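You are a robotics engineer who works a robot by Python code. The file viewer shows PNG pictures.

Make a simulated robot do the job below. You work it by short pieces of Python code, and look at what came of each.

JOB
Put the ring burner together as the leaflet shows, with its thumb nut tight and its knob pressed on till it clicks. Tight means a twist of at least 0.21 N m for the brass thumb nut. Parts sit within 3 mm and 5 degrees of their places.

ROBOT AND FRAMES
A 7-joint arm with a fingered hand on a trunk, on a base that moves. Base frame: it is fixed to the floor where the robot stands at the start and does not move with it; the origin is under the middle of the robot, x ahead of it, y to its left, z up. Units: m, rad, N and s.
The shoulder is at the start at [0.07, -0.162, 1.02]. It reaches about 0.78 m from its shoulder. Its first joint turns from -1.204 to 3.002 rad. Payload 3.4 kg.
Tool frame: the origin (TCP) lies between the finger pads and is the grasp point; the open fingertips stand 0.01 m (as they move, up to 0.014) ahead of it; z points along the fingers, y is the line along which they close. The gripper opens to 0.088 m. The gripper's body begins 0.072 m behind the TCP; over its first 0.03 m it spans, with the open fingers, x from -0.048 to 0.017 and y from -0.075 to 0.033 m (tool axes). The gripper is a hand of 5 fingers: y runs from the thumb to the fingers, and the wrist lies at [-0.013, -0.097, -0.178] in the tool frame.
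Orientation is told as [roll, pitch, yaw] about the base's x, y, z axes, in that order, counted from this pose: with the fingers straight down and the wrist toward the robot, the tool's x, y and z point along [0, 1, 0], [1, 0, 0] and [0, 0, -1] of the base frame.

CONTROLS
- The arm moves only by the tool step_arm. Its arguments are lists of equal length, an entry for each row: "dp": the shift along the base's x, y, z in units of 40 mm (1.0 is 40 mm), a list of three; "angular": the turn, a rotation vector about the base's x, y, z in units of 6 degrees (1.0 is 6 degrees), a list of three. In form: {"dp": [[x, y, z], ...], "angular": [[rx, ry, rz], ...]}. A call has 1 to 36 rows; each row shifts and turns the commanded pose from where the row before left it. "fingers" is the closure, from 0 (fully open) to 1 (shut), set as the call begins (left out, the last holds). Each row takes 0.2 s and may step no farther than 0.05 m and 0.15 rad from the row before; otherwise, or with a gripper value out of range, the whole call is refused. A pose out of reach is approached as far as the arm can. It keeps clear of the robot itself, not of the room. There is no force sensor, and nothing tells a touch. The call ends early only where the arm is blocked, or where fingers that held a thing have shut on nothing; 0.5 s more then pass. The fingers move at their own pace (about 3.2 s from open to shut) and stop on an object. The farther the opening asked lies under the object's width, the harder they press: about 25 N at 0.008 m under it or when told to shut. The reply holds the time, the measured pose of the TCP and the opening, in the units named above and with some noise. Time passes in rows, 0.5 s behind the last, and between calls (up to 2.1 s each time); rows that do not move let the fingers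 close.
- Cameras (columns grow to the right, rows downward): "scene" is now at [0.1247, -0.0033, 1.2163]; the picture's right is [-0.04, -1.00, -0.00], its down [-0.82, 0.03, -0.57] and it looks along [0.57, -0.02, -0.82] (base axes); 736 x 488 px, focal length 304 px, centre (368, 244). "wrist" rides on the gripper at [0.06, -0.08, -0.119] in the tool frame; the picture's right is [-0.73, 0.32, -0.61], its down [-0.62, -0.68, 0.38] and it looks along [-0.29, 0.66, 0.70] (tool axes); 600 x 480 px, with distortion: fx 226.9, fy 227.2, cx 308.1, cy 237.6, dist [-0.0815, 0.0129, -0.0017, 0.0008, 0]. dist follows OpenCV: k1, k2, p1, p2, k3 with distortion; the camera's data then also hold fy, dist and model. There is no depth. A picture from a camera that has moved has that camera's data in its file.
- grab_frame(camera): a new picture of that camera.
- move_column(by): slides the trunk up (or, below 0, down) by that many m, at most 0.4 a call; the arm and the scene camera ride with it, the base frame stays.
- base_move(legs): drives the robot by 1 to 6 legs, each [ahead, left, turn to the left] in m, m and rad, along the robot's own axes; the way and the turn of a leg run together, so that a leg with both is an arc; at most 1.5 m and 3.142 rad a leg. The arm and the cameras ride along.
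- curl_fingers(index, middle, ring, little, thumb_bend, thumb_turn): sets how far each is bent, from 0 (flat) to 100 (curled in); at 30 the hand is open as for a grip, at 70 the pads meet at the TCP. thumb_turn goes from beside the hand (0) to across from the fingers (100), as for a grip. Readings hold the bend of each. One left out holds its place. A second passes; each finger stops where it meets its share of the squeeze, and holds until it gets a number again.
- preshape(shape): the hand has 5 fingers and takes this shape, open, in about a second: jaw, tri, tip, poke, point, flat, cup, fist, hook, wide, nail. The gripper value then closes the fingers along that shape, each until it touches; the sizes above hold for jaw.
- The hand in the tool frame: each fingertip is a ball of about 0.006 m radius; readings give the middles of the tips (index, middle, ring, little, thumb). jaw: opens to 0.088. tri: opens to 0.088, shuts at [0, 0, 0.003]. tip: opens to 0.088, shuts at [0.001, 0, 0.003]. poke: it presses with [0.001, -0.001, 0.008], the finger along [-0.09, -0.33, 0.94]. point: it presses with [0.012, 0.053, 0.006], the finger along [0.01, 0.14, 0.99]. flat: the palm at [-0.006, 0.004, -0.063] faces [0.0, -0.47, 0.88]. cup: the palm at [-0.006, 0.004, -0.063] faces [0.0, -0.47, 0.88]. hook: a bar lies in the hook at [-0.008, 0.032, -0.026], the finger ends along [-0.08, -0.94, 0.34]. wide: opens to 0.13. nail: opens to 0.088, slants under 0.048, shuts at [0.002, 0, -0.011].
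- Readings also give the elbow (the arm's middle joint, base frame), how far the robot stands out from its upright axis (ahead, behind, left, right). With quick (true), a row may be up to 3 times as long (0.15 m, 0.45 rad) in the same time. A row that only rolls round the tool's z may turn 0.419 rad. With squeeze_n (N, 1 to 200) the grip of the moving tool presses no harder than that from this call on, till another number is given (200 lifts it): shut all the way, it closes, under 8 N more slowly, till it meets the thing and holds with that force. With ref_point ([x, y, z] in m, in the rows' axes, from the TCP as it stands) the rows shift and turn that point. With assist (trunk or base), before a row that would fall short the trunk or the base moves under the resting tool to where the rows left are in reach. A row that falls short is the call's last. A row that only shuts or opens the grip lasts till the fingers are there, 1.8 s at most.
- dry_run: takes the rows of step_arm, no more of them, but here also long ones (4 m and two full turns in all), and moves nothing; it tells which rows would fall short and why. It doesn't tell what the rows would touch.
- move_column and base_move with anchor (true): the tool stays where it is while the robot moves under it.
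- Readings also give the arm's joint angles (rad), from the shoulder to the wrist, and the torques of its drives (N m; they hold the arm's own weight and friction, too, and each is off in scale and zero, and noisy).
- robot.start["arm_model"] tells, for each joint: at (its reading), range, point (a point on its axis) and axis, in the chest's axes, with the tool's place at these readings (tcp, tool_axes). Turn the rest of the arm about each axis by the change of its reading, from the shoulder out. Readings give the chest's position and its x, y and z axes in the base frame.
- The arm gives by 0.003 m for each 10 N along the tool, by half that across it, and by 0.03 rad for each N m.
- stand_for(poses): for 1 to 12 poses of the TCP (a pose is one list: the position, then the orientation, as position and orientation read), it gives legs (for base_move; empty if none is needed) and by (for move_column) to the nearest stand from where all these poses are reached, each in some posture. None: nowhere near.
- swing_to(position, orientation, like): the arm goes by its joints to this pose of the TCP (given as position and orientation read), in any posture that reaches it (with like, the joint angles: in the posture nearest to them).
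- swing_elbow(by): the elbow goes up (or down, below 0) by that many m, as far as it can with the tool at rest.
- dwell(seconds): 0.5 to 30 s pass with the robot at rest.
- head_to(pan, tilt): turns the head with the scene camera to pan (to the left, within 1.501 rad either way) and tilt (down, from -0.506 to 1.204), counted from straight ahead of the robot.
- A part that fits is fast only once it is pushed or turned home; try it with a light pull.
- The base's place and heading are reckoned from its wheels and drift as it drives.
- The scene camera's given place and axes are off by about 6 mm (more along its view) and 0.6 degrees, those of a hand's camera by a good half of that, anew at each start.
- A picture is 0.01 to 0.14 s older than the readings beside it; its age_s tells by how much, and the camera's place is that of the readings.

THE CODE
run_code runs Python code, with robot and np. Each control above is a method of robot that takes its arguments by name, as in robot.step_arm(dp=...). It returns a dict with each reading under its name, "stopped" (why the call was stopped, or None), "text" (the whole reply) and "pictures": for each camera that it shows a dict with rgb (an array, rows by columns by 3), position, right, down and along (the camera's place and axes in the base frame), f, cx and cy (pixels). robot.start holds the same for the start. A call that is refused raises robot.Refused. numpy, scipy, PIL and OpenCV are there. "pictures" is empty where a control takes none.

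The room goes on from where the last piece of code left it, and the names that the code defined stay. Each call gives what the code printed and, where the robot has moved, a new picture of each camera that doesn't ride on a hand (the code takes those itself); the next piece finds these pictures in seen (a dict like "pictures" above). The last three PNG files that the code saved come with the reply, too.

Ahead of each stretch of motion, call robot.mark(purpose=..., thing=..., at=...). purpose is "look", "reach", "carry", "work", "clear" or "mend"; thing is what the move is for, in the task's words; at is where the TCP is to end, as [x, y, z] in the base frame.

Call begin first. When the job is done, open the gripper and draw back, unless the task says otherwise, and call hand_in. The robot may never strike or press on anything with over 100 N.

Request:
begin()

```text
The code runs in /workdir/runs/start0.
clock: 0.0
position: [0.2062, 0.179, 0.9832]
orientation: [0.004, -0.002, -0.002]
grip_width: 0.0877
shape: jaw
bend: [30.0, 30.0, 30.0, 30.0, 30.0, 97.0]
fingertips: [[0.0054, 0.0482, 0.0011], [-0.0082, 0.05, 0.0026], [-0.023, 0.0495, 0.0003], [-0.0357, 0.048, -0.0159], [-0.0008, -0.0505, 0.0011]]
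joint angles: [2.669, -0.274, -1.464, 1.993, 1.96, -1.375, 2.253]
joint torques: [3.91, 6.53, 1.95, -2.53, -0.31, -0.3, -0.08]
elbow: [0.1995, -0.0489, 1.2768]
trunk travel left (down, up): [-0.506, 0.434]
robot x, y, heading: [-0.0003, 0.0012, -0.002]
stands out: [0.27, 0.261, 0.261, 0.261]
chest position: [-0.0004, 0.0002, 1.0199]
chest axes: [[1.0, 0.0, 0.0], [0.0, 1.0, 0.0002], [0.0, -0.0002, 1.0]]
head pan, tilt: [-0.04, 0.969]
at 0 s; pictures: scene
```

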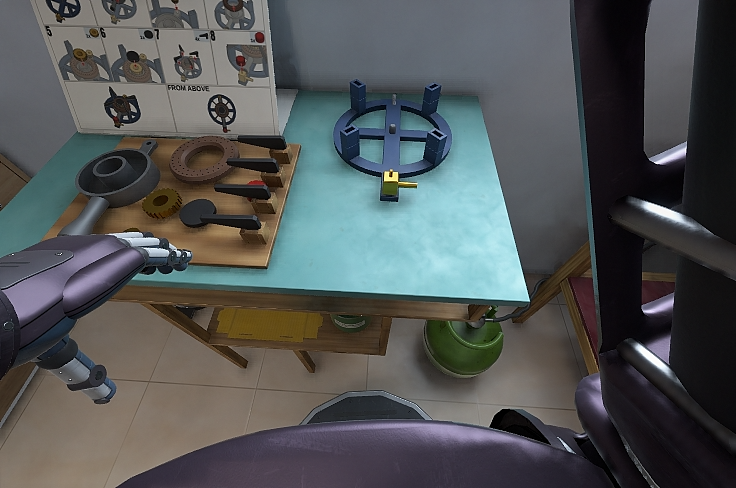

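```python
import json
from PIL import Image
s=robot.start
for k,v in s.items():
    if k not in('pictures','text'): print(k,v)
for c,p in s['pictures'].items():
    print(c,{k:v for k,v in p.items() if k!='rgb'})
im=Image.fromarray(s['pictures']['scene']['rgb'])
im.crop((30,0,330,290)).resize((1200,1160),Image.LANCZOS).save('a.png')
im.crop((310,60,480,220)).resize((1020,960),Image.LANCZOS).save('b.png')
r=robot.grab_frame(camera='wrist')
print(r.keys()); 
p=r['pictures']['wrist']
print({k:v for k,v in p.items() if k!='rgb'})
Image.fromarray(p['rgb']).save('c.png')
```

```text
stopped None
clock 0.0
position [0.2062, 0.179, 0.9832]
orientation [0.004, -0.002, -0.002]
grip_width 0.0877
shape jaw
bend [30.0, 30.0, 30.0, 30.0, 30.0, 97.0]
fingertips [[0.0054, 0.0482, 0.0011], [-0.0082, 0.05, 0.0026], [-0.023, 0.0495, 0.0003], [-0.0357, 0.048, -0.0159], [-0.0008, -0.0505, 0.0011]]
joint angles [2.669, -0.274, -1.464, 1.993, 1.96, -1.375, 2.253]
joint torques [3.91, 6.53, 1.95, -2.53, -0.31, -0.3, -0.08]
elbow [0.1995, -0.0489, 1.2768]
trunk travel left (down, up) [-0.506, 0.434]
robot x, y, heading [-0.0003, 0.0012, -0.002]
stands out [0.27, 0.261, 0.261, 0.261]
chest position [-0.0004, 0.0002, 1.0199]
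chest axes [[1.0, 0.0, 0.0], [0.0, 1.0, 0.0002], [0.0, -0.0002, 1.0]]
head pan, tilt [-0.04, 0.969]
arm_model {'at': [2.66843, -0.27437, -1.46485, 1.99352, 1.96088, -1.37567, 2.25305], 'range': [[-1.15192, 2.96706], [-0.40143, 2.56563], [-2.56563, 2.56563], [0.03491, 2.51327], [-2.86234, 2.86234], [-1.41372, 1.41372], [-3.00197, 3.00197]], 'point': [[0.07, -0.0949, 0.0], [0.07, -0.1615, 0.0], [0.1107, -0.1364, 0.0794], [0.1994, -0.0504, 0.2592], [0.1767, 0.0315, 0.2353], [0.1096, 0.1667, 0.1419], [0.1427, 0.1667, 0.0979]], 'axis': [[0.0, -1.0, 0.0002], [0.8901, -0.0001, -0.4557], [0.4387, 0.2711, 0.8568], [-0.8721, -0.1017, 0.4787], [-0.3778, 0.7617, -0.5264], [0.6193, 0.6305, 0.4679], [0.6019, 0.0013, -0.7985]], 'slides': [False, False, False, False, False, False, False], 'tcp': [0.2065, 0.1795, -0.0359], 'tool_axes': [[-0.0008, 1.0, 0.001], [1.0, 0.0008, 0.0002], [0.0002, 0.001, -1.0]]}
scene {'position': array([ 0.1247, -0.0033,  1.2163]), 'right': array([-4.090e-02, -9.992e-01, -2.000e-04]), 'down': array([-0.8236,  0.0338, -0.5661]), 'along': array([ 0.5656, -0.023 , -0.8243]), 'f': 304.3, 'cx': 368.0, 'cy': 244.0, 'age_s': 0.075}
wrist {'position': array([0.1273, 0.2376, 1.1048]), 'right': array([ 0.3237, -0.7261,  0.6067]), 'down': array([-0.6803, -0.6242, -0.3842]), 'along': array([ 0.6577, -0.2884, -0.696 ]), 'f': 226.9, 'cx': 308.1, 'cy': 237.6, 'fy': 227.2, 'dist': array([-0.0815,  0.0129, -0.0017,  0.0008,  0.    ]), 'model': 'radial', 'age_s': 0.08}
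dict_keys(['stopped', 'text', 'taken', 'pictures'])
{'position': array([0.1273, 0.2376, 1.1048]), 'right': array([ 0.3237, -0.7261,  0.6067]), 'down': array([-0.6803, -0.6242, -0.3842]), 'along': array([ 0.6577, -0.2884, -0.696 ]), 'f': 226.9, 'cx': 308.1, 'cy': 237.6, 'fy': 227.2, 'dist': array([-0.0815,  0.0129, -0.0017,  0.0008,  0.    ]), 'model': 'radial', 'age_s': 0.08}
at 0 s; pictures: a.png, b.png, c.png
```

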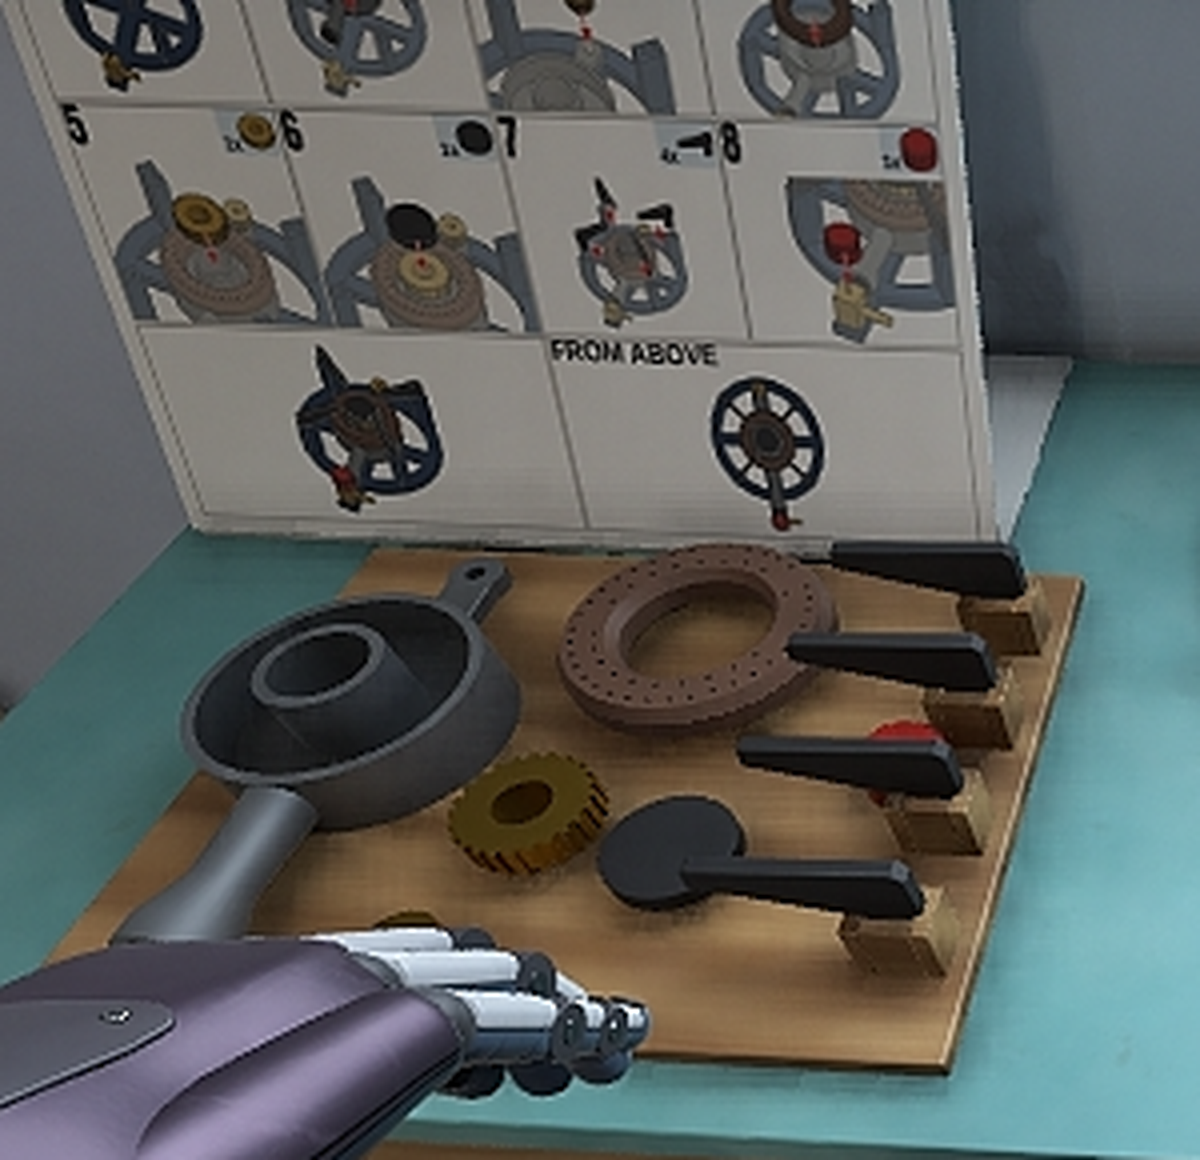

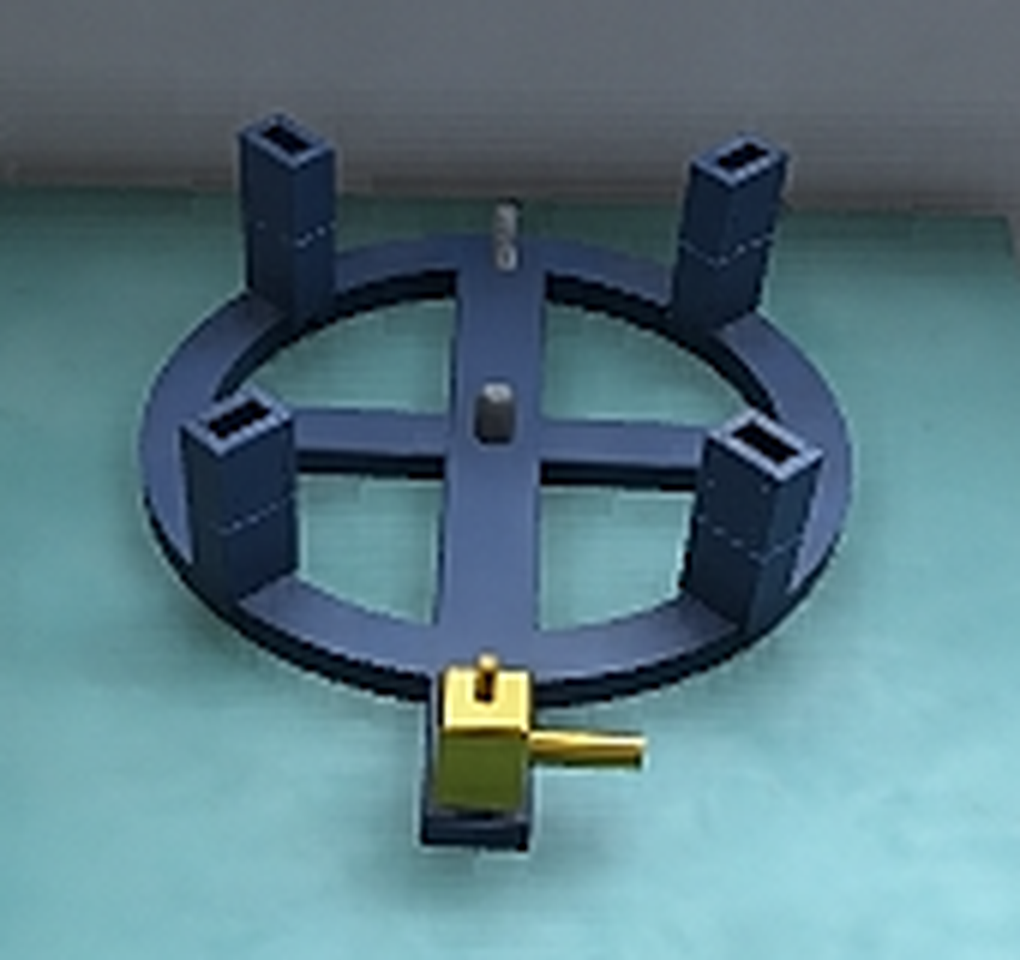

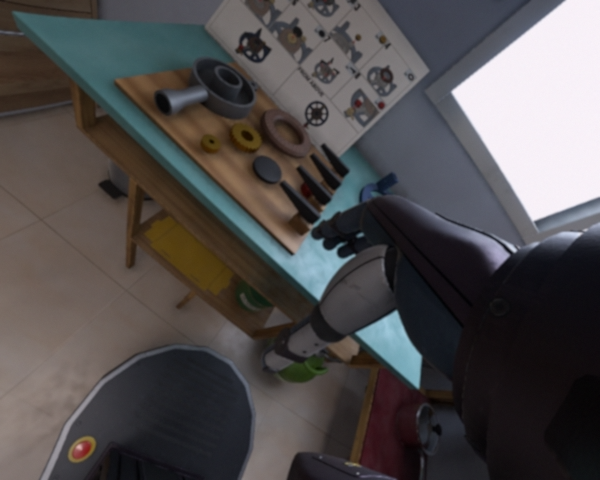

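```python
start_scene=s['pictures']['scene']; start_wrist=p
robot.mark(purpose='look',thing='leaflet',at=[0.2062,0.179,0.9832])
r=robot.head_to(pan=0.45,tilt=0.55)
print(r['text'])
def grab(cam,n=1):
    ps=[robot.grab_frame(camera=cam)['pictures'][cam] for i in range(n)]
    q=dict(ps[-1]); q['rgb']=np.mean([x['rgb'].astype(float) for x in ps],0).round().astype(np.uint8)
    for k in ('position','right','down','along'): q[k]=np.mean([x[k] for x in ps],0)
    return q
def crop(p,box,sc,name,gamma=1.0):
    a=p['rgb'] if isinstance(p,dict) else p
    if gamma!=1: a=(255*(a/255.)**gamma).astype(np.uint8)
    im=Image.fromarray(a).crop(box); im=im.resize((im.width*sc,im.height*sc),Image.BICUBIC); im.save(name); return im
L1=grab('scene',8)
Image.fromarray(L1['rgb']).save('a.png')
```

```text
clock: 1.0
position: [0.2061, 0.179, 0.9831]
orientation: [0.004, -0.002, -0.002]
grip_width: 0.0877
shape: jaw
bend: [30.0, 30.0, 30.0, 30.0, 30.0, 97.0]
fingertips: [[0.0054, 0.0482, 0.0011], [-0.0082, 0.05, 0.0026], [-0.023, 0.0495, 0.0003], [-0.0357, 0.048, -0.0159], [-0.0008, -0.0505, 0.0011]]
joint angles: [2.669, -0.274, -1.464, 1.993, 1.962, -1.375, 2.253]
joint torques: [3.93, 6.55, 1.89, -2.61, -0.3, -0.33, -0.08]
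elbow: [0.1995, -0.0489, 1.2768]
trunk travel left (down, up): [-0.506, 0.434]
robot x, y, heading: [-0.0003, 0.0012, -0.002]
stands out: [0.27, 0.261, 0.261, 0.261]
chest position: [-0.0005, 0.0002, 1.0199]
chest axes: [[1.0, 0.0, 0.0001], [0.0, 1.0, 0.0002], [-0.0001, -0.0002, 1.0]]
head pan, tilt: [-0.04, 0.969]
cut short: leg 1
at 1 s; pictures: scene, a.png
```

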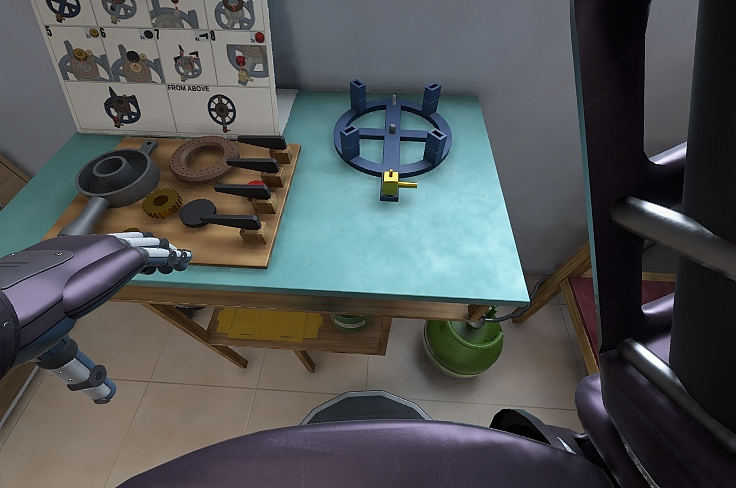

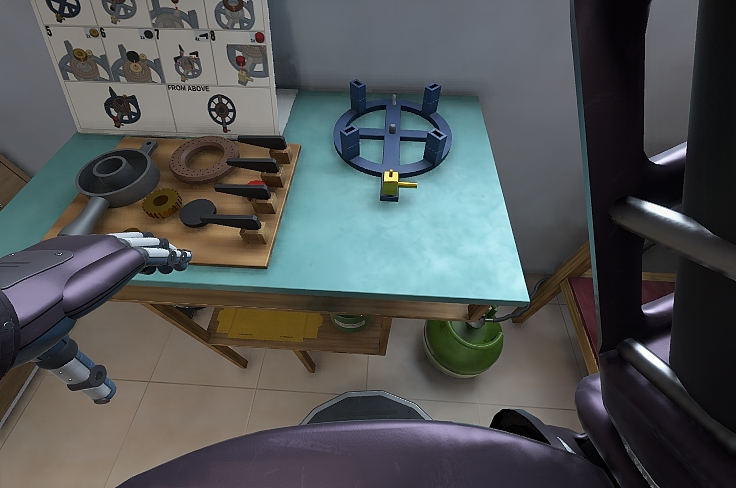

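```python
print({k:v for k,v in r.items() if k not in ('pictures','text')})
print([m for m in dir(robot) if not m.startswith('_')])
W0=grab('wrist',8)
crop(W0,(190,0,440,180),5,'a.png',0.7)
crop(W0,(100,40,420,280),4,'b.png',0.7)
```

```text
{'stopped': None, 'clock': 1.0, 'position': [0.2061, 0.179, 0.9831], 'orientation': [0.004, -0.002, -0.002], 'grip_width': 0.0877, 'shape': 'jaw', 'bend': [30.0, 30.0, 30.0, 30.0, 30.0, 97.0], 'fingertips': [[0.0054, 0.0482, 0.0011], [-0.0082, 0.05, 0.0026], [-0.023, 0.0495, 0.0003], [-0.0357, 0.048, -0.0159], [-0.0008, -0.0505, 0.0011]], 'joint angles': [2.669, -0.274, -1.464, 1.993, 1.962, -1.375, 2.253], 'joint torques': [3.93, 6.55, 1.89, -2.61, -0.3, -0.33, -0.08], 'elbow': [0.1995, -0.0489, 1.2768], 'trunk travel left (down, up)': [-0.506, 0.434], 'robot x, y, heading': [-0.0003, 0.0012, -0.002], 'stands out': [0.27, 0.261, 0.261, 0.261], 'chest position': [-0.0005, 0.0002, 1.0199], 'chest axes': [[1.0, 0.0, 0.0001], [0.0, 1.0, 0.0002], [-0.0001, -0.0002, 1.0]], 'head pan, tilt': [-0.04, 0.969], 'cut short': 'leg 1'}
['Refused', 'start']
at 1 s; pictures: a.png, b.png
```

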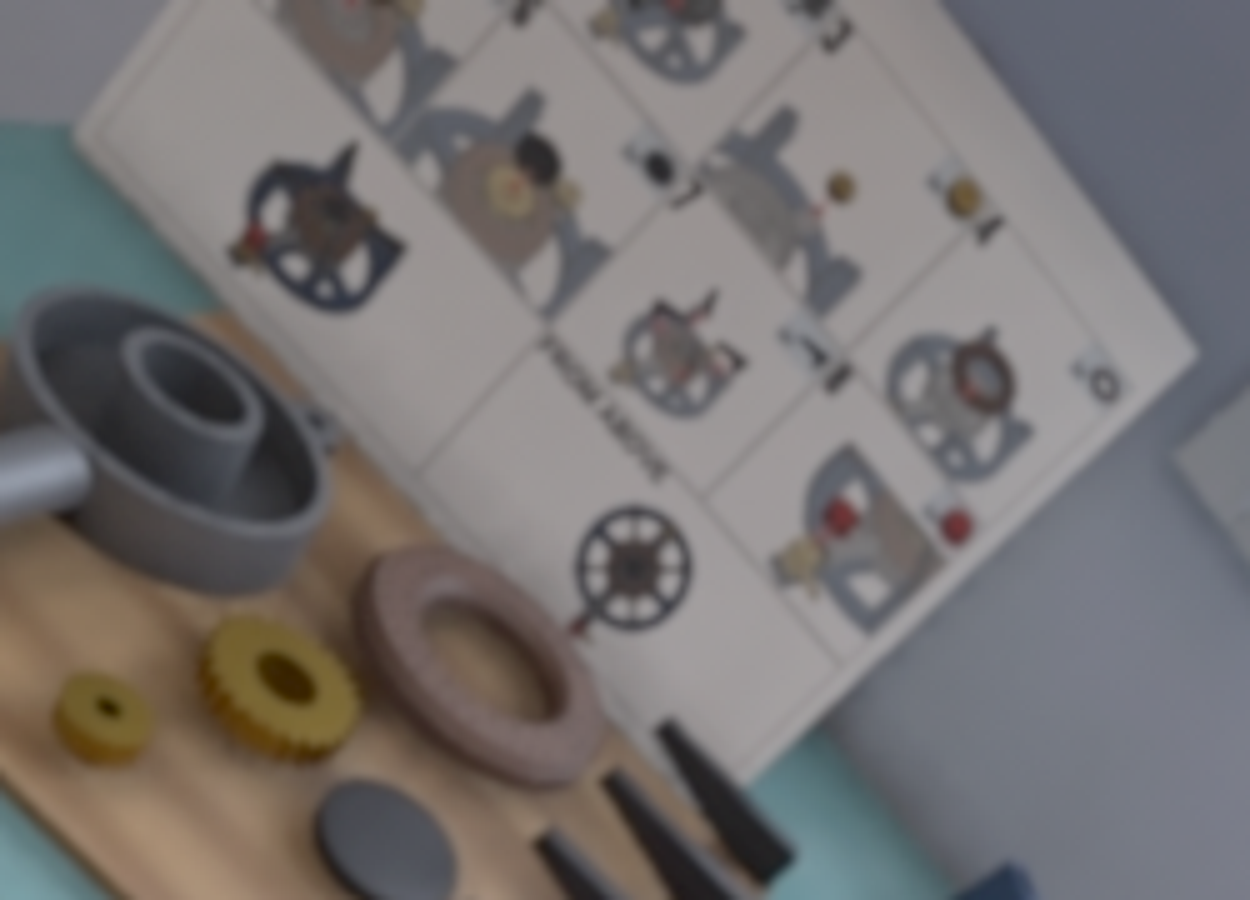

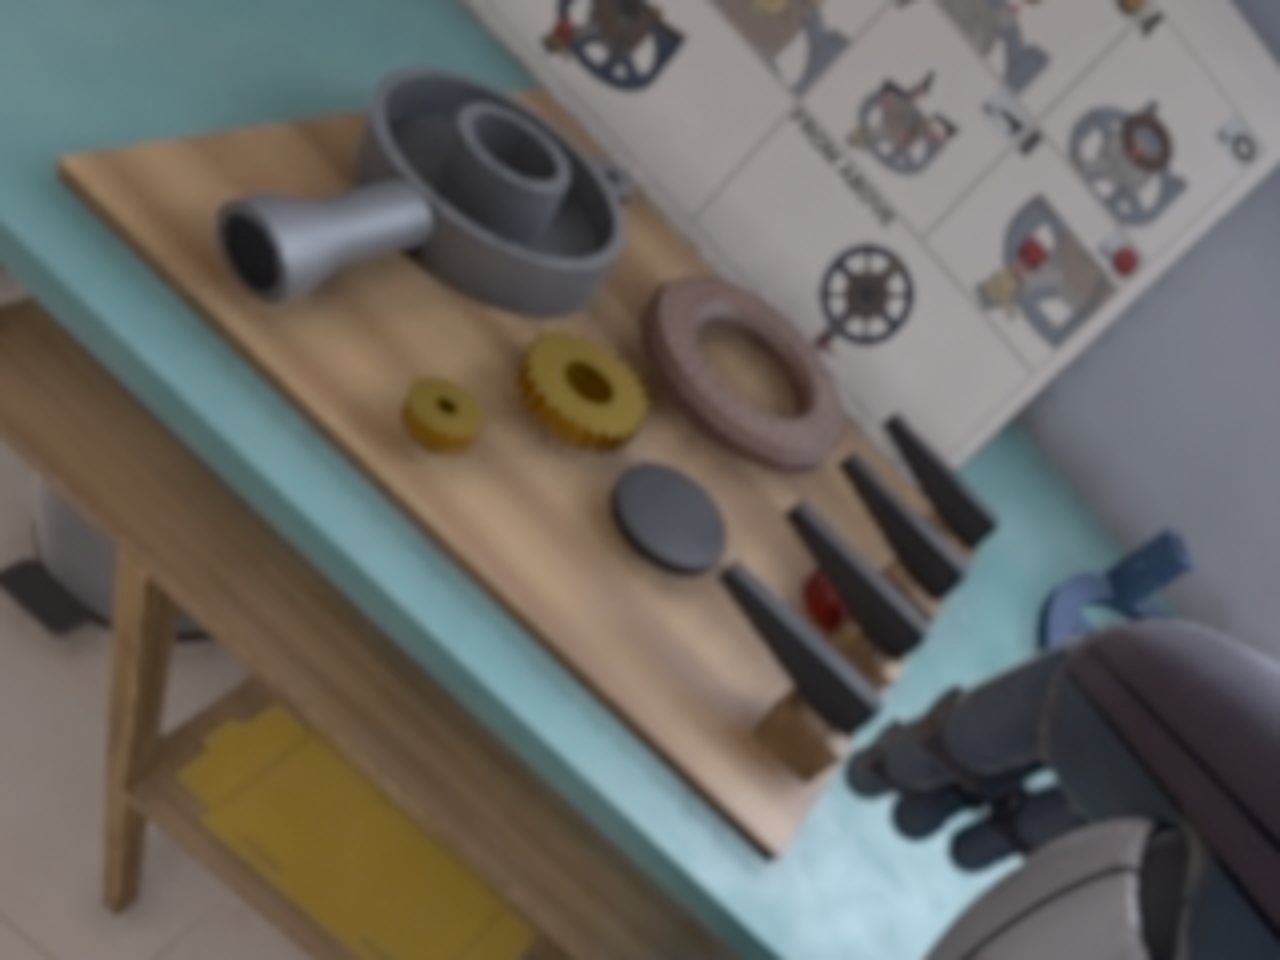

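```python
import cv2
from scipy.spatial.transform import Rotation as Rot
from scipy.optimize import least_squares
np.set_printoptions(precision=4,suppress=True,linewidth=160)
def Rcam(p):
    M=np.array([p['right'],p['down'],p['along']],float).T
    U,_,Vt=np.linalg.svd(M); return U@Vt
def ray(p,u,v):
    if 'dist' in p:
        K=np.array([[p['f'],0,p['cx']],[0,p['fy'],p['cy']],[0,0,1]])
        xy=cv2.undistortPointsIter(np.array([[[u,v]]],float),K,np.array(p['dist'],float),None,None,(3,100,1e-10))[0,0]
    else: xy=((u-p['cx'])/p['f'],(v-p['cy'])/p['f'])
    d=Rcam(p)@np.array([xy[0],xy[1],1.]); return np.array(p['position'],float),d/np.linalg.norm(d)
def proj(p,X):
    X=np.atleast_2d(X); c=(X-p['position'])@Rcam(p); x=c[:,0]/c[:,2]; y=c[:,1]/c[:,2]
    if 'dist' in p:
        k1,k2,p1,p2,k3=p['dist']; r2=x*x+y*y; g=1+k1*r2+k2*r2*r2+k3*r2**3
        x,y=x*g+2*p1*x*y+p2*(r2+2*x*x),y*g+p1*(r2+2*y*y)+2*p2*x*y
        return np.c_[p['f']*x+p['cx'],p['fy']*y+p['cy']]
    return np.c_[p['f']*x+p['cx'],p['f']*y+p['cy']]
def onz(p,u,v,z):
    o,d=ray(p,u,v); return o+d*(z-o[2])/d[2]
def tri(obs):
    A=np.zeros((3,3));b=np.zeros(3);rs=[ray(*o) for o in obs]
    for o,d in rs:
        M=np.eye(3)-np.outer(d,d);A+=M;b+=M@o
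    X=np.linalg.solve(A,b)
    return X,[round(float(np.linalg.norm(np.cross(X-o,d))),4) for o,d in rs]
S0=L1
def sa(x,y): return (S0,30+x/4,y/4)
def wb(x,y): return (W0,100+x/4,40+y/4)
for n,a,b in [('board FR',(946,1066),(772,852)),('crown',(521,802),(589,381)),('cap',(671,850),(668,517)),('ring',(698,622),(748,366)),('body inner',(318,665),(514,147)),('sup1 tip',(685,862),(728,570)),('sup2 tip',(738,742),(795,510)),('sup3 tip',(788,638),(848,460)),('sup4 tip',(832,546),(892,420)),('leaf BL',(193,527),(420,-55)),('above',(768,438),(866,293))]:
    print(n,*tri([sa(*a),wb(*b)]))
print(tri([(S0,310+287/6,60+138/6),wb(1175,548)]))
```

```text
board FR [0.3502 0.1347 0.8271] [0.0065, 0.0065]
crown [0.47   0.3156 0.8464] [0.0068, 0.0068]
cap [0.4468 0.2528 0.8399] [0.0072, 0.0072]
ring [0.5847 0.2768 0.8392] [0.0085, 0.0085]
body inner [0.5375 0.413  0.8625] [0.0067, 0.0067]
sup1 tip [0.4088 0.2214 0.8746] [0.0084, 0.0084]
sup2 tip [0.466  0.2149 0.8768] [0.0088, 0.0088]
sup3 tip [0.5263 0.2091 0.8763] [0.0087, 0.0087]
sup4 tip [0.5864 0.2028 0.8764] [0.0088, 0.0088]
leaf BL [0.7048 0.5809 0.8154] [0.0075, 0.0075]
above [0.6889 0.2579 0.8672] [0.0073, 0.0073]
(array([ 0.74  , -0.0106,  0.8853]), [0.0084, 0.0084])
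at 1 s; pictures: none, as the robot has not moved
```

```python
zt=0.818
for n,(u,v),z in [('table FR',(529,301),zt),('table F mid',(130,281),zt),('table BR',(478,96),zt),('frame c',(392,133),zt+0.012),('stud',(394,104),zt+0.012),('valve',(391,176),zt+0.045),('frame L',(333,134),zt+0.012),('frame R',(452,137),zt+0.012),
  ('leg1',(243,366),0),('leg2',(312,371),0),('bottle',(455,365),0.02),('base front',(366,392),0.3),('base front',(366,392),0.2),('chair leg',(517,322),0)]:
    print(n,onz(S0,u,v,z))
for n,(u,v),z in [('leg',(130,267),0),('leg',(180,306),0),('base',(190,345),0.25),('table FL',(14,14),zt),('table FR',(418,390),zt)]:
    print(n,onz(W0,u,v,z))
crop(S0,(90,260,600,450),3,'a.png',0.6)
crop(W0,(0,0,600,480),2,'b.png',0.5)
AM=s['arm_model']
def fk(q):
    R=np.eye(3);t=np.zeros(3);pts=[];axs=[]
    for i in range(7):
        a=np.array(AM['axis'][i]);a/=np.linalg.norm(a);pp=np.array(AM['point'][i])
        pts.append(R@pp+t);axs.append(R@a)
        Ri=Rot.from_rotvec(a*(q[i]-AM['at'][i])).as_matrix()
        t=R@(pp-Ri@pp)+t;R=R@Ri
    return R@np.array(AM['tcp'])+t,R@np.array(AM['tool_axes']).T,np.array(pts),np.array(axs)
print(fk(np.zeros(7)))
```

```text
table FR [ 0.2915 -0.2367  0.818 ]
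table F mid [0.3466 0.3368 0.818 ]
table BR [ 0.815  -0.2939  0.818 ]
frame c [ 0.6642 -0.0747  0.83  ]
stud [ 0.7695 -0.0882  0.83  ]
valve [ 0.5027 -0.057   0.863 ]
frame L [0.6659 0.0464 0.83  ]
frame R [ 0.6461 -0.1952  0.83  ]
leg1 [0.4166 0.4607 0.    ]
leg2 [0.3879 0.1974 0.    ]
bottle [ 0.3829 -0.3398  0.02  ]
base front [ 0.2625 -0.0033  0.3   ]
base front [ 0.2775 -0.0033  0.2   ]
chair leg [ 0.5444 -0.635   0.    ]
leg [ 0.3879  0.4385 -0.    ]
leg [0.368  0.1824 0.    ]
base [0.2291 0.0955 0.25  ]
table FL [0.3577 0.6034 0.818 ]
table FR [ 0.2749 -0.244   0.818 ]
(array([ 0.0404, -0.149 , -0.7703]), array([[-0.0001,  0.7987, -0.6018],
       [ 1.    , -0.    , -0.0003],
       [-0.0003, -0.6018, -0.7987]]), array([[ 0.07  , -0.0949,  0.    ],
       [ 0.07  , -0.1615,  0.    ],
       [ 0.07  , -0.1615, -0.0927],
       [ 0.0985, -0.1616, -0.3089],
       [ 0.07  , -0.1616, -0.3925],
       [ 0.07  , -0.1616, -0.57  ],
       [ 0.07  , -0.1616, -0.625 ]]), array([[ 0.    , -1.    ,  0.0002],
       [-1.    , -0.    ,  0.    ],
       [-0.    , -0.0002, -1.    ],
       [-0.    , -1.    ,  0.0002],
       [-0.    , -0.0003, -1.    ],
       [ 0.    , -1.    ,  0.0003],
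       [ 0.    , -0.0002, -1.    ]]))
at 1 s; pictures: a.png, b.png
```

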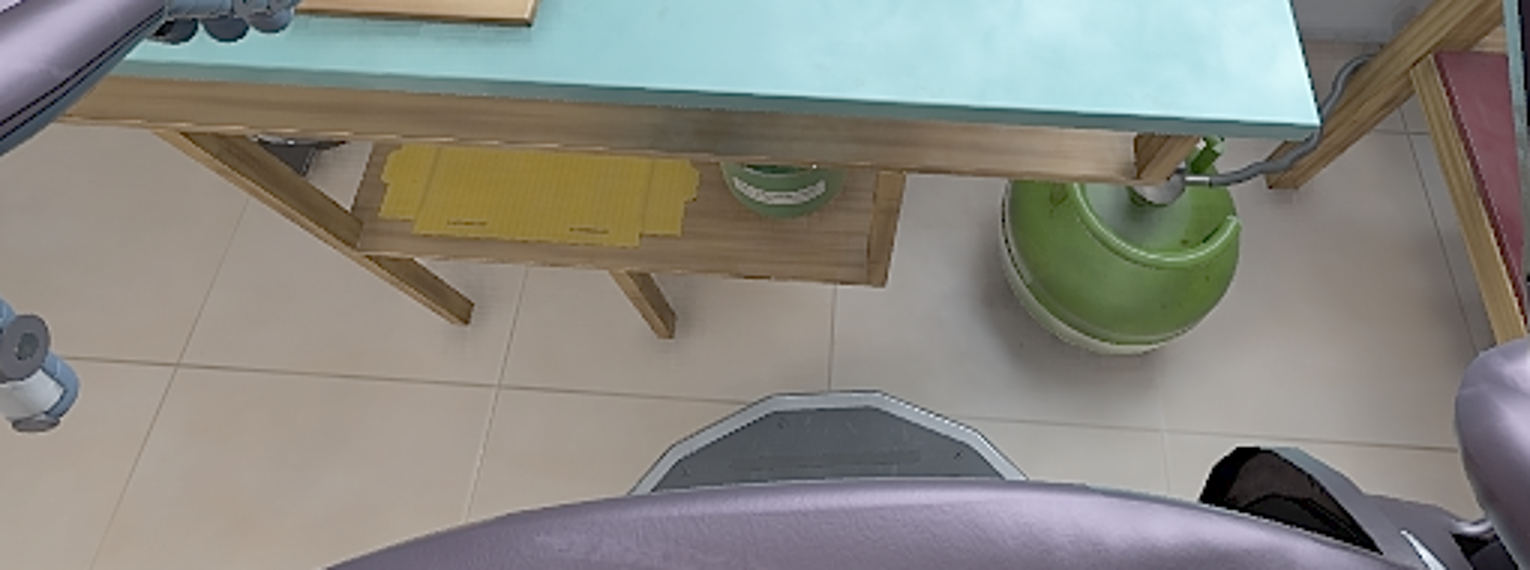

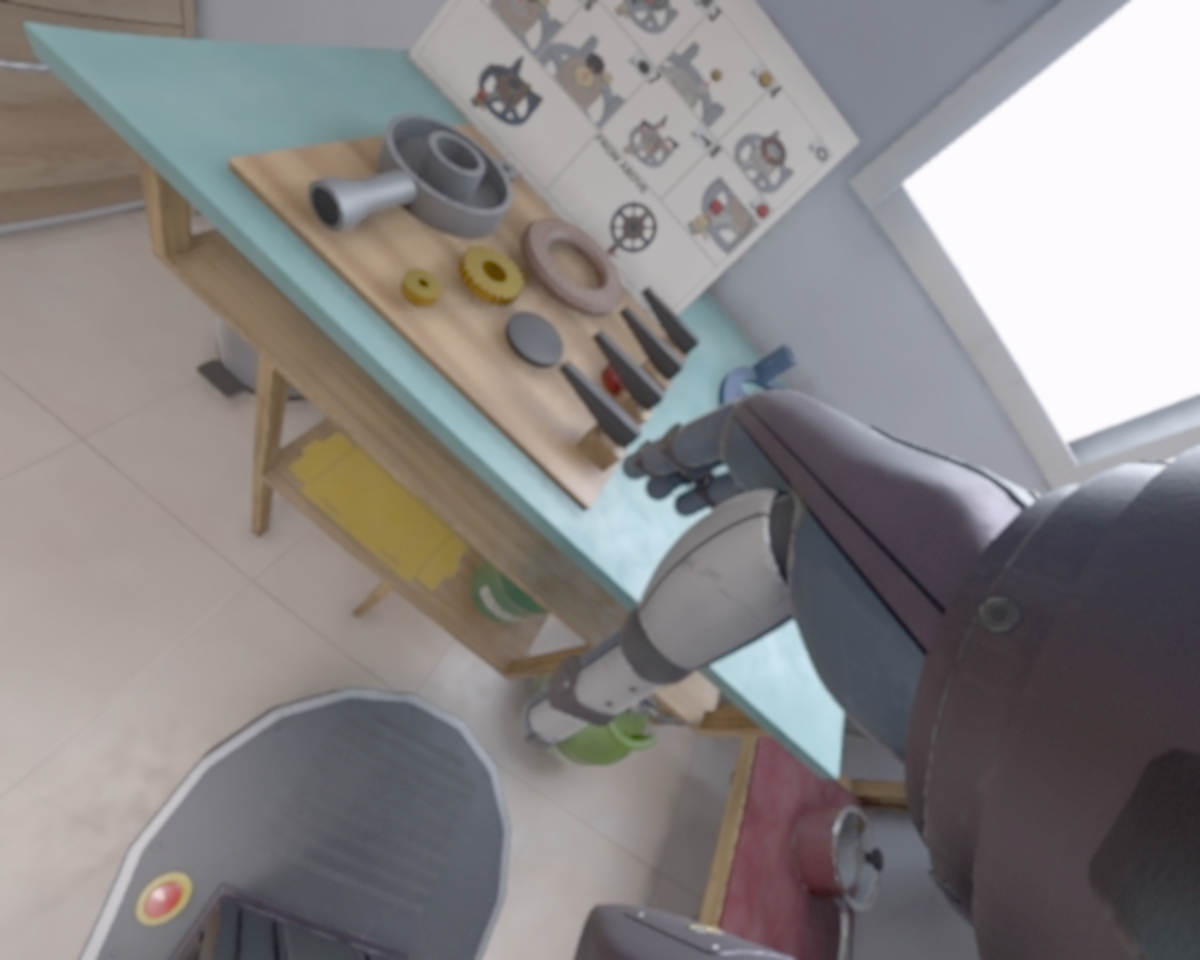

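```python
print(tri([(S0,386,355),(W0,253,338)]),tri([(S0,208,343),(W0,132,237)]))
R0=np.array([[0,1,0],[1,0,0],[0,0,-1.]]).T
def Rtool(rpy): return Rot.from_euler('xyz',rpy).as_matrix()@R0
def rpy_of(R): return Rot.from_matrix(R@R0.T).as_euler('xyz')
def Rz(a): return Rot.from_euler('z',a).as_matrix()
QR=np.array(AM['range'])
_ax=np.array(AM['axis']);_ax/=np.linalg.norm(_ax,axis=1)[:,None];_pt=np.array(AM['point']);_at=np.array(AM['at']);_tcp=np.array(AM['tcp']);_ta=np.array(AM['tool_axes']).T
_K=[np.array([[0,-a[2],a[1]],[a[2],0,-a[0]],[-a[1],a[0],0]]) for a in _ax]
def fkb(Q):
    n=len(Q);R=np.tile(np.eye(3),(n,1,1));t=np.zeros((n,3));P=[];A=[]
    for i in range(7):
        P.append(R@_pt[i]+t);A.append(R@_ax[i]);d=Q[:,i]-_at[i]
        Ri=np.eye(3)+np.sin(d)[:,None,None]*_K[i]+(1-np.cos(d))[:,None,None]*(_K[i]@_K[i])
        t=np.einsum('nij,nj->ni',R,_pt[i]-Ri@_pt[i])+t;R=R@Ri
    return R@_tcp+t,R@_ta,np.stack(P,1),np.stack(A,1)
rng=np.random.default_rng(0)
SEED=QR[:,0]+(QR[:,1]-QR[:,0])*rng.uniform(.1,.9,(60,7))
def ik_all(pc,Rc,seed=SEED,it=40):
    Q=seed.copy()
    for k in range(it):
        t,R,P,A=fkb(Q)
        e=np.c_[pc-t,0.2*Rot.from_matrix(Rc@R.transpose(0,2,1)).as_rotvec()]
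        J=np.concatenate([np.cross(A,t[:,None]-P),0.2*A],2).transpose(0,2,1)
        dq=np.einsum('nji,nj->ni',J,np.linalg.solve(J@J.transpose(0,2,1)+2e-4*np.eye(6),e[...,None])[...,0])
        dq*=np.minimum(1,0.5/(np.abs(dq).max(1)+1e-9))[:,None]
        Q=np.clip(Q+dq,QR[:,0],QR[:,1])
    ok=np.linalg.norm(e,axis=1)<1e-3
    return Q[ok],P[ok,3]
def margin(pos,rpy,stand):
    x,y,h,z=stand;Rb=Rz(h)
    Q,E=ik_all(Rb.T@(np.array(pos)-[x,y,z]),Rb.T@Rtool(rpy))
    if len(Q)==0: return -1,None
    lo=QR[:,0].copy();lo[3]=0.3
    m=np.minimum(Q-lo,QR[:,1]-Q).min(1);i=m.argmax();return round(m[i],2),Q[i]
D=np.radians
poses={'body':([.535,.41,.85],20),'bodyP':([.664,-.075,.86],20),'nut':([.40,.33,.835],40),'n+60':([.76,-.088,.85],60),'n+30':([.76,-.088,.85],30),'n-60':([.76,-.088,.85],-60),'s1r':([.41,.17,.865],175),'s2r':([.465,.165,.865],175),'s3':([.525,.16,.865],-5),'s1':([.41,.17,.865],-5),'FL':([.73,-.02,.93],-51),'NL':([.60,-.01,.93],39),'NLb':([.60,-.01,.93],-141),'FLb':([.73,-.02,.93],129),'NR':([.59,-.13,.93],-51),'FR':([.72,-.145,.93],39),'knob':([.5,-.057,.88],0)}
for st in [(0.06,0.12,0.6,1.15),(0.06,0.12,0.6,1.25),(0.06,0.12,0.6,1.35),(0.06,0.08,0.8,1.2),(0.07,0.2,0.3,1.2)]:
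    print(st,{k:float(margin(p_,[0,0,D(y)],st)[0]) for k,(p_,y) in poses.items()})
```

```text
(array([ 0.3445, -0.0642,  0.3173]), [0.0092, 0.0092]) (array([0.3848, 0.4305, 0.3597]), [0.0105, 0.0105])
(0.06, 0.12, 0.6, 1.15) {'body': 0.33, 'bodyP': 0.77, 'nut': 0.18, 'n+60': 0.21, 'n+30': 0.78, 'n-60': 0.47, 's1r': 0.21, 's2r': 0.24, 's3': 0.0, 's1': -1.0, 'FL': 0.3, 'NL': 0.45, 'NLb': 0.17, 'FLb': -1.0, 'NR': 0.37, 'FR': 0.6, 'knob': 0.0}
(0.06, 0.12, 0.6, 1.25) {'body': 0.29, 'bodyP': 0.97, 'nut': 0.15, 'n+60': -1.0, 'n+30': 0.46, 'n-60': 0.58, 's1r': 0.28, 's2r': 0.26, 's3': 0.05, 's1': 0.01, 'FL': 0.32, 'NL': 0.56, 'NLb': 0.19, 'FLb': -1.0, 'NR': 0.38, 'FR': 0.73, 'knob': 0.22}
(0.06, 0.12, 0.6, 1.35) {'body': 0.46, 'bodyP': 0.89, 'nut': 0.39, 'n+60': -1.0, 'n+30': -1.0, 'n-60': -1.0, 's1r': 0.43, 's2r': 0.39, 's3': 0.17, 's1': 0.19, 'FL': 0.4, 'NL': 0.8, 'NLb': 0.22, 'FLb': -1.0, 'NR': 0.35, 'FR': 0.32, 'knob': 0.51}
(0.06, 0.08, 0.8, 1.2) {'body': 0.29, 'bodyP': 0.77, 'nut': 0.13, 'n+60': 0.29, 'n+30': 0.8, 'n-60': 0.62, 's1r': 0.4, 's2r': 0.29, 's3': 0.0, 's1': -1.0, 'FL': 0.4, 'NL': 0.42, 'NLb': 0.27, 'FLb': -1.0, 'NR': 0.34, 'FR': 0.75, 'knob': 0.04}
(0.07, 0.2, 0.3, 1.2) {'body': 0.32, 'bodyP': 0.72, 'nut': 0.1, 'n+60': -1.0, 'n+30': 0.15, 'n-60': 0.48, 's1r': 0.32, 's2r': 0.24, 's3': 0.09, 's1': -1.0, 'FL': 0.28, 'NL': 0.66, 'NLb': 0.15, 'FLb': -1.0, 'NR': 0.31, 'FR': 0.41, 'knob': 0.24}
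at 1 s; pictures: none, as the robot has not moved
```

```python
PICS={'S0':S0,'W0':W0}; S0['rd']={k:v for k,v in r.items() if k not in('pictures','text')}; W0['rd']=S0['rd']
def show(r,keys=('stopped','cut short','clock','position','orientation','grip_width','bend','joint angles','joint torques','elbow')):
    global last
    last={k:v for k,v in r.items() if k not in('pictures','text')}
    known={'stopped','clock','position','orientation','grip_width','shape','bend','fingertips','joint angles','joint torques','elbow','trunk travel left (down, up)','robot x, y, heading','stands out','chest position','chest axes','head pan, tilt'}
    for k in last:
        if (k in keys or k not in known) and last[k] is not None: print(' ',k,last[k])
def snap(name,cams='SW',n=6):
    for c in cams:
        q=grab({'S':'scene','W':'wrist'}[c],n); q['rd']=dict(last); PICS[c+name]=q
th=0.6;V=np.array([[np.sin(th),-(1-np.cos(th))],[1-np.cos(th),np.sin(th)]])/th
al=np.linalg.solve(V,[0.045,0.13]);print(al)
robot.mark(purpose='reach',thing='burner body',at=[0.535,0.41,0.86])
r=robot.base_move(legs=[[float(al[0]),float(al[1]),th]])
show(r);print(last['robot x, y, heading'],last['chest position'])
snap('1')
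crop(PICS['W1'],(0,0,600,480),2,'a.png',0.7)
```

```text
[0.0826 0.1126]
  clock 3.2
  position [0.1136, 0.3965, 0.9846]
  orientation [0.001, -0.001, 0.607]
  grip_width 0.0877
  bend [30.0, 30.0, 30.0, 30.0, 30.0, 97.0]
  joint angles [2.669, -0.274, -1.464, 1.993, 1.962, -1.375, 2.253]
  joint torques [3.72, 6.91, 1.89, -2.42, -0.32, -0.26, -0.04]
  elbow [0.2357, 0.202, 1.2805]
[0.0446, 0.135, 0.605] [0.0456, 0.1314, 1.0191]
at 3 s; pictures: scene, a.png
```

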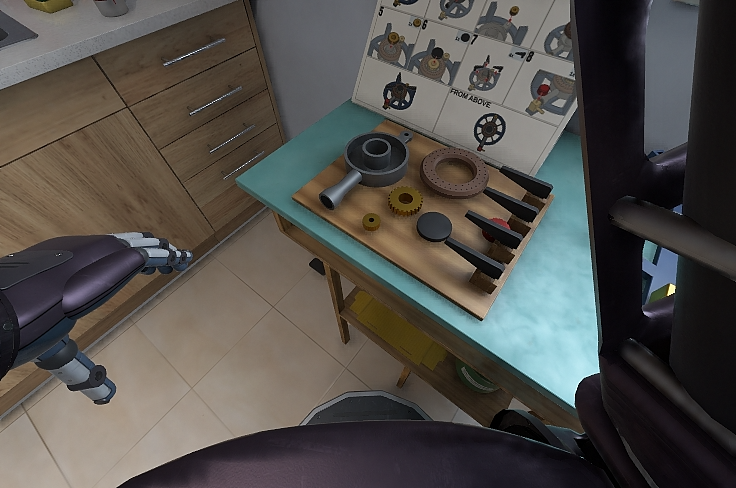

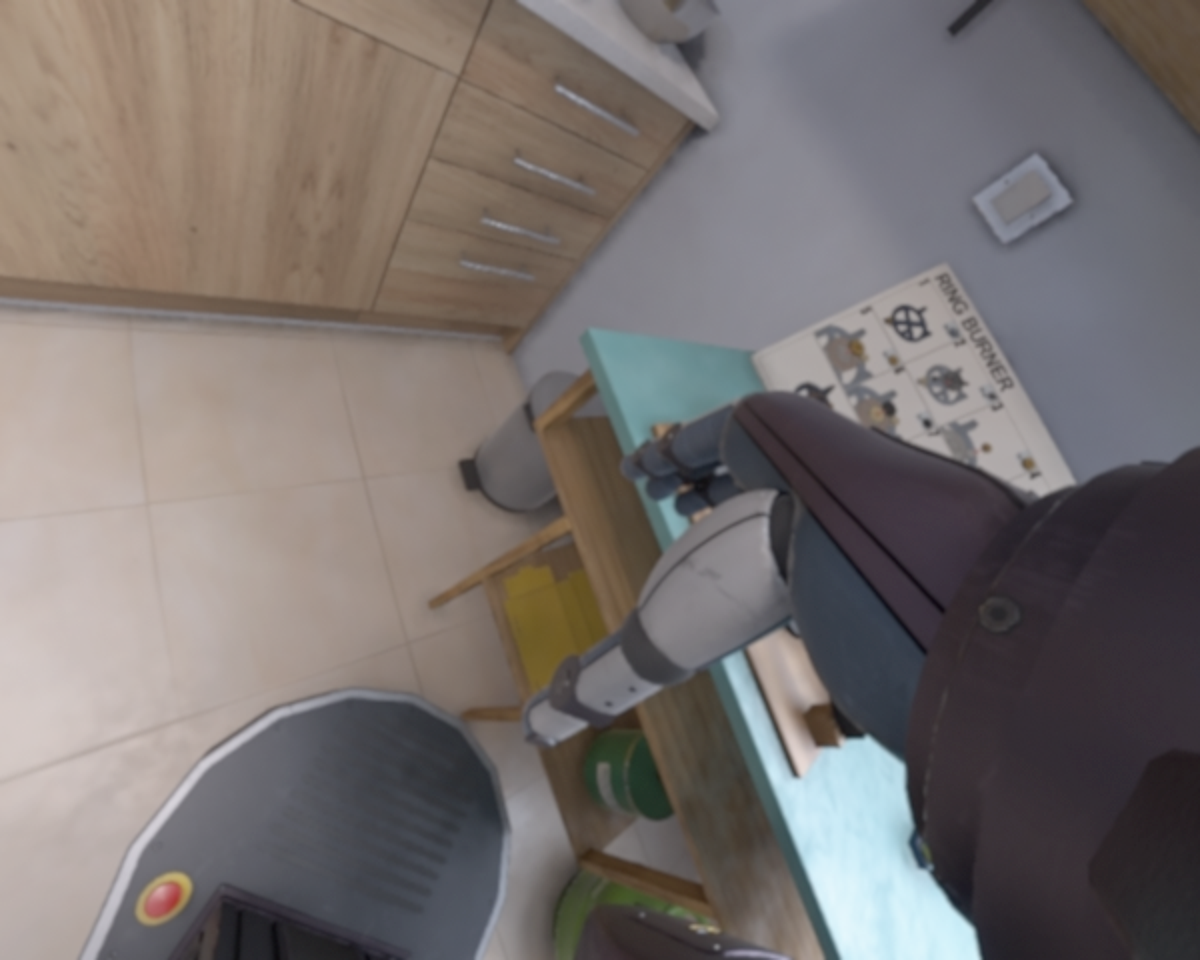

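```python
S1=PICS['S1'];W1=PICS['W1']
crop(S1,(300,115,440,245),9,'a.png',0.7)
crop(S1,(410,140,565,310),7,'b.png',0.7)
crop(S1,(350,0,580,160),6,'c.png',0.7)
```

```text
at 3 s; pictures: a.png, b.png, c.png
```

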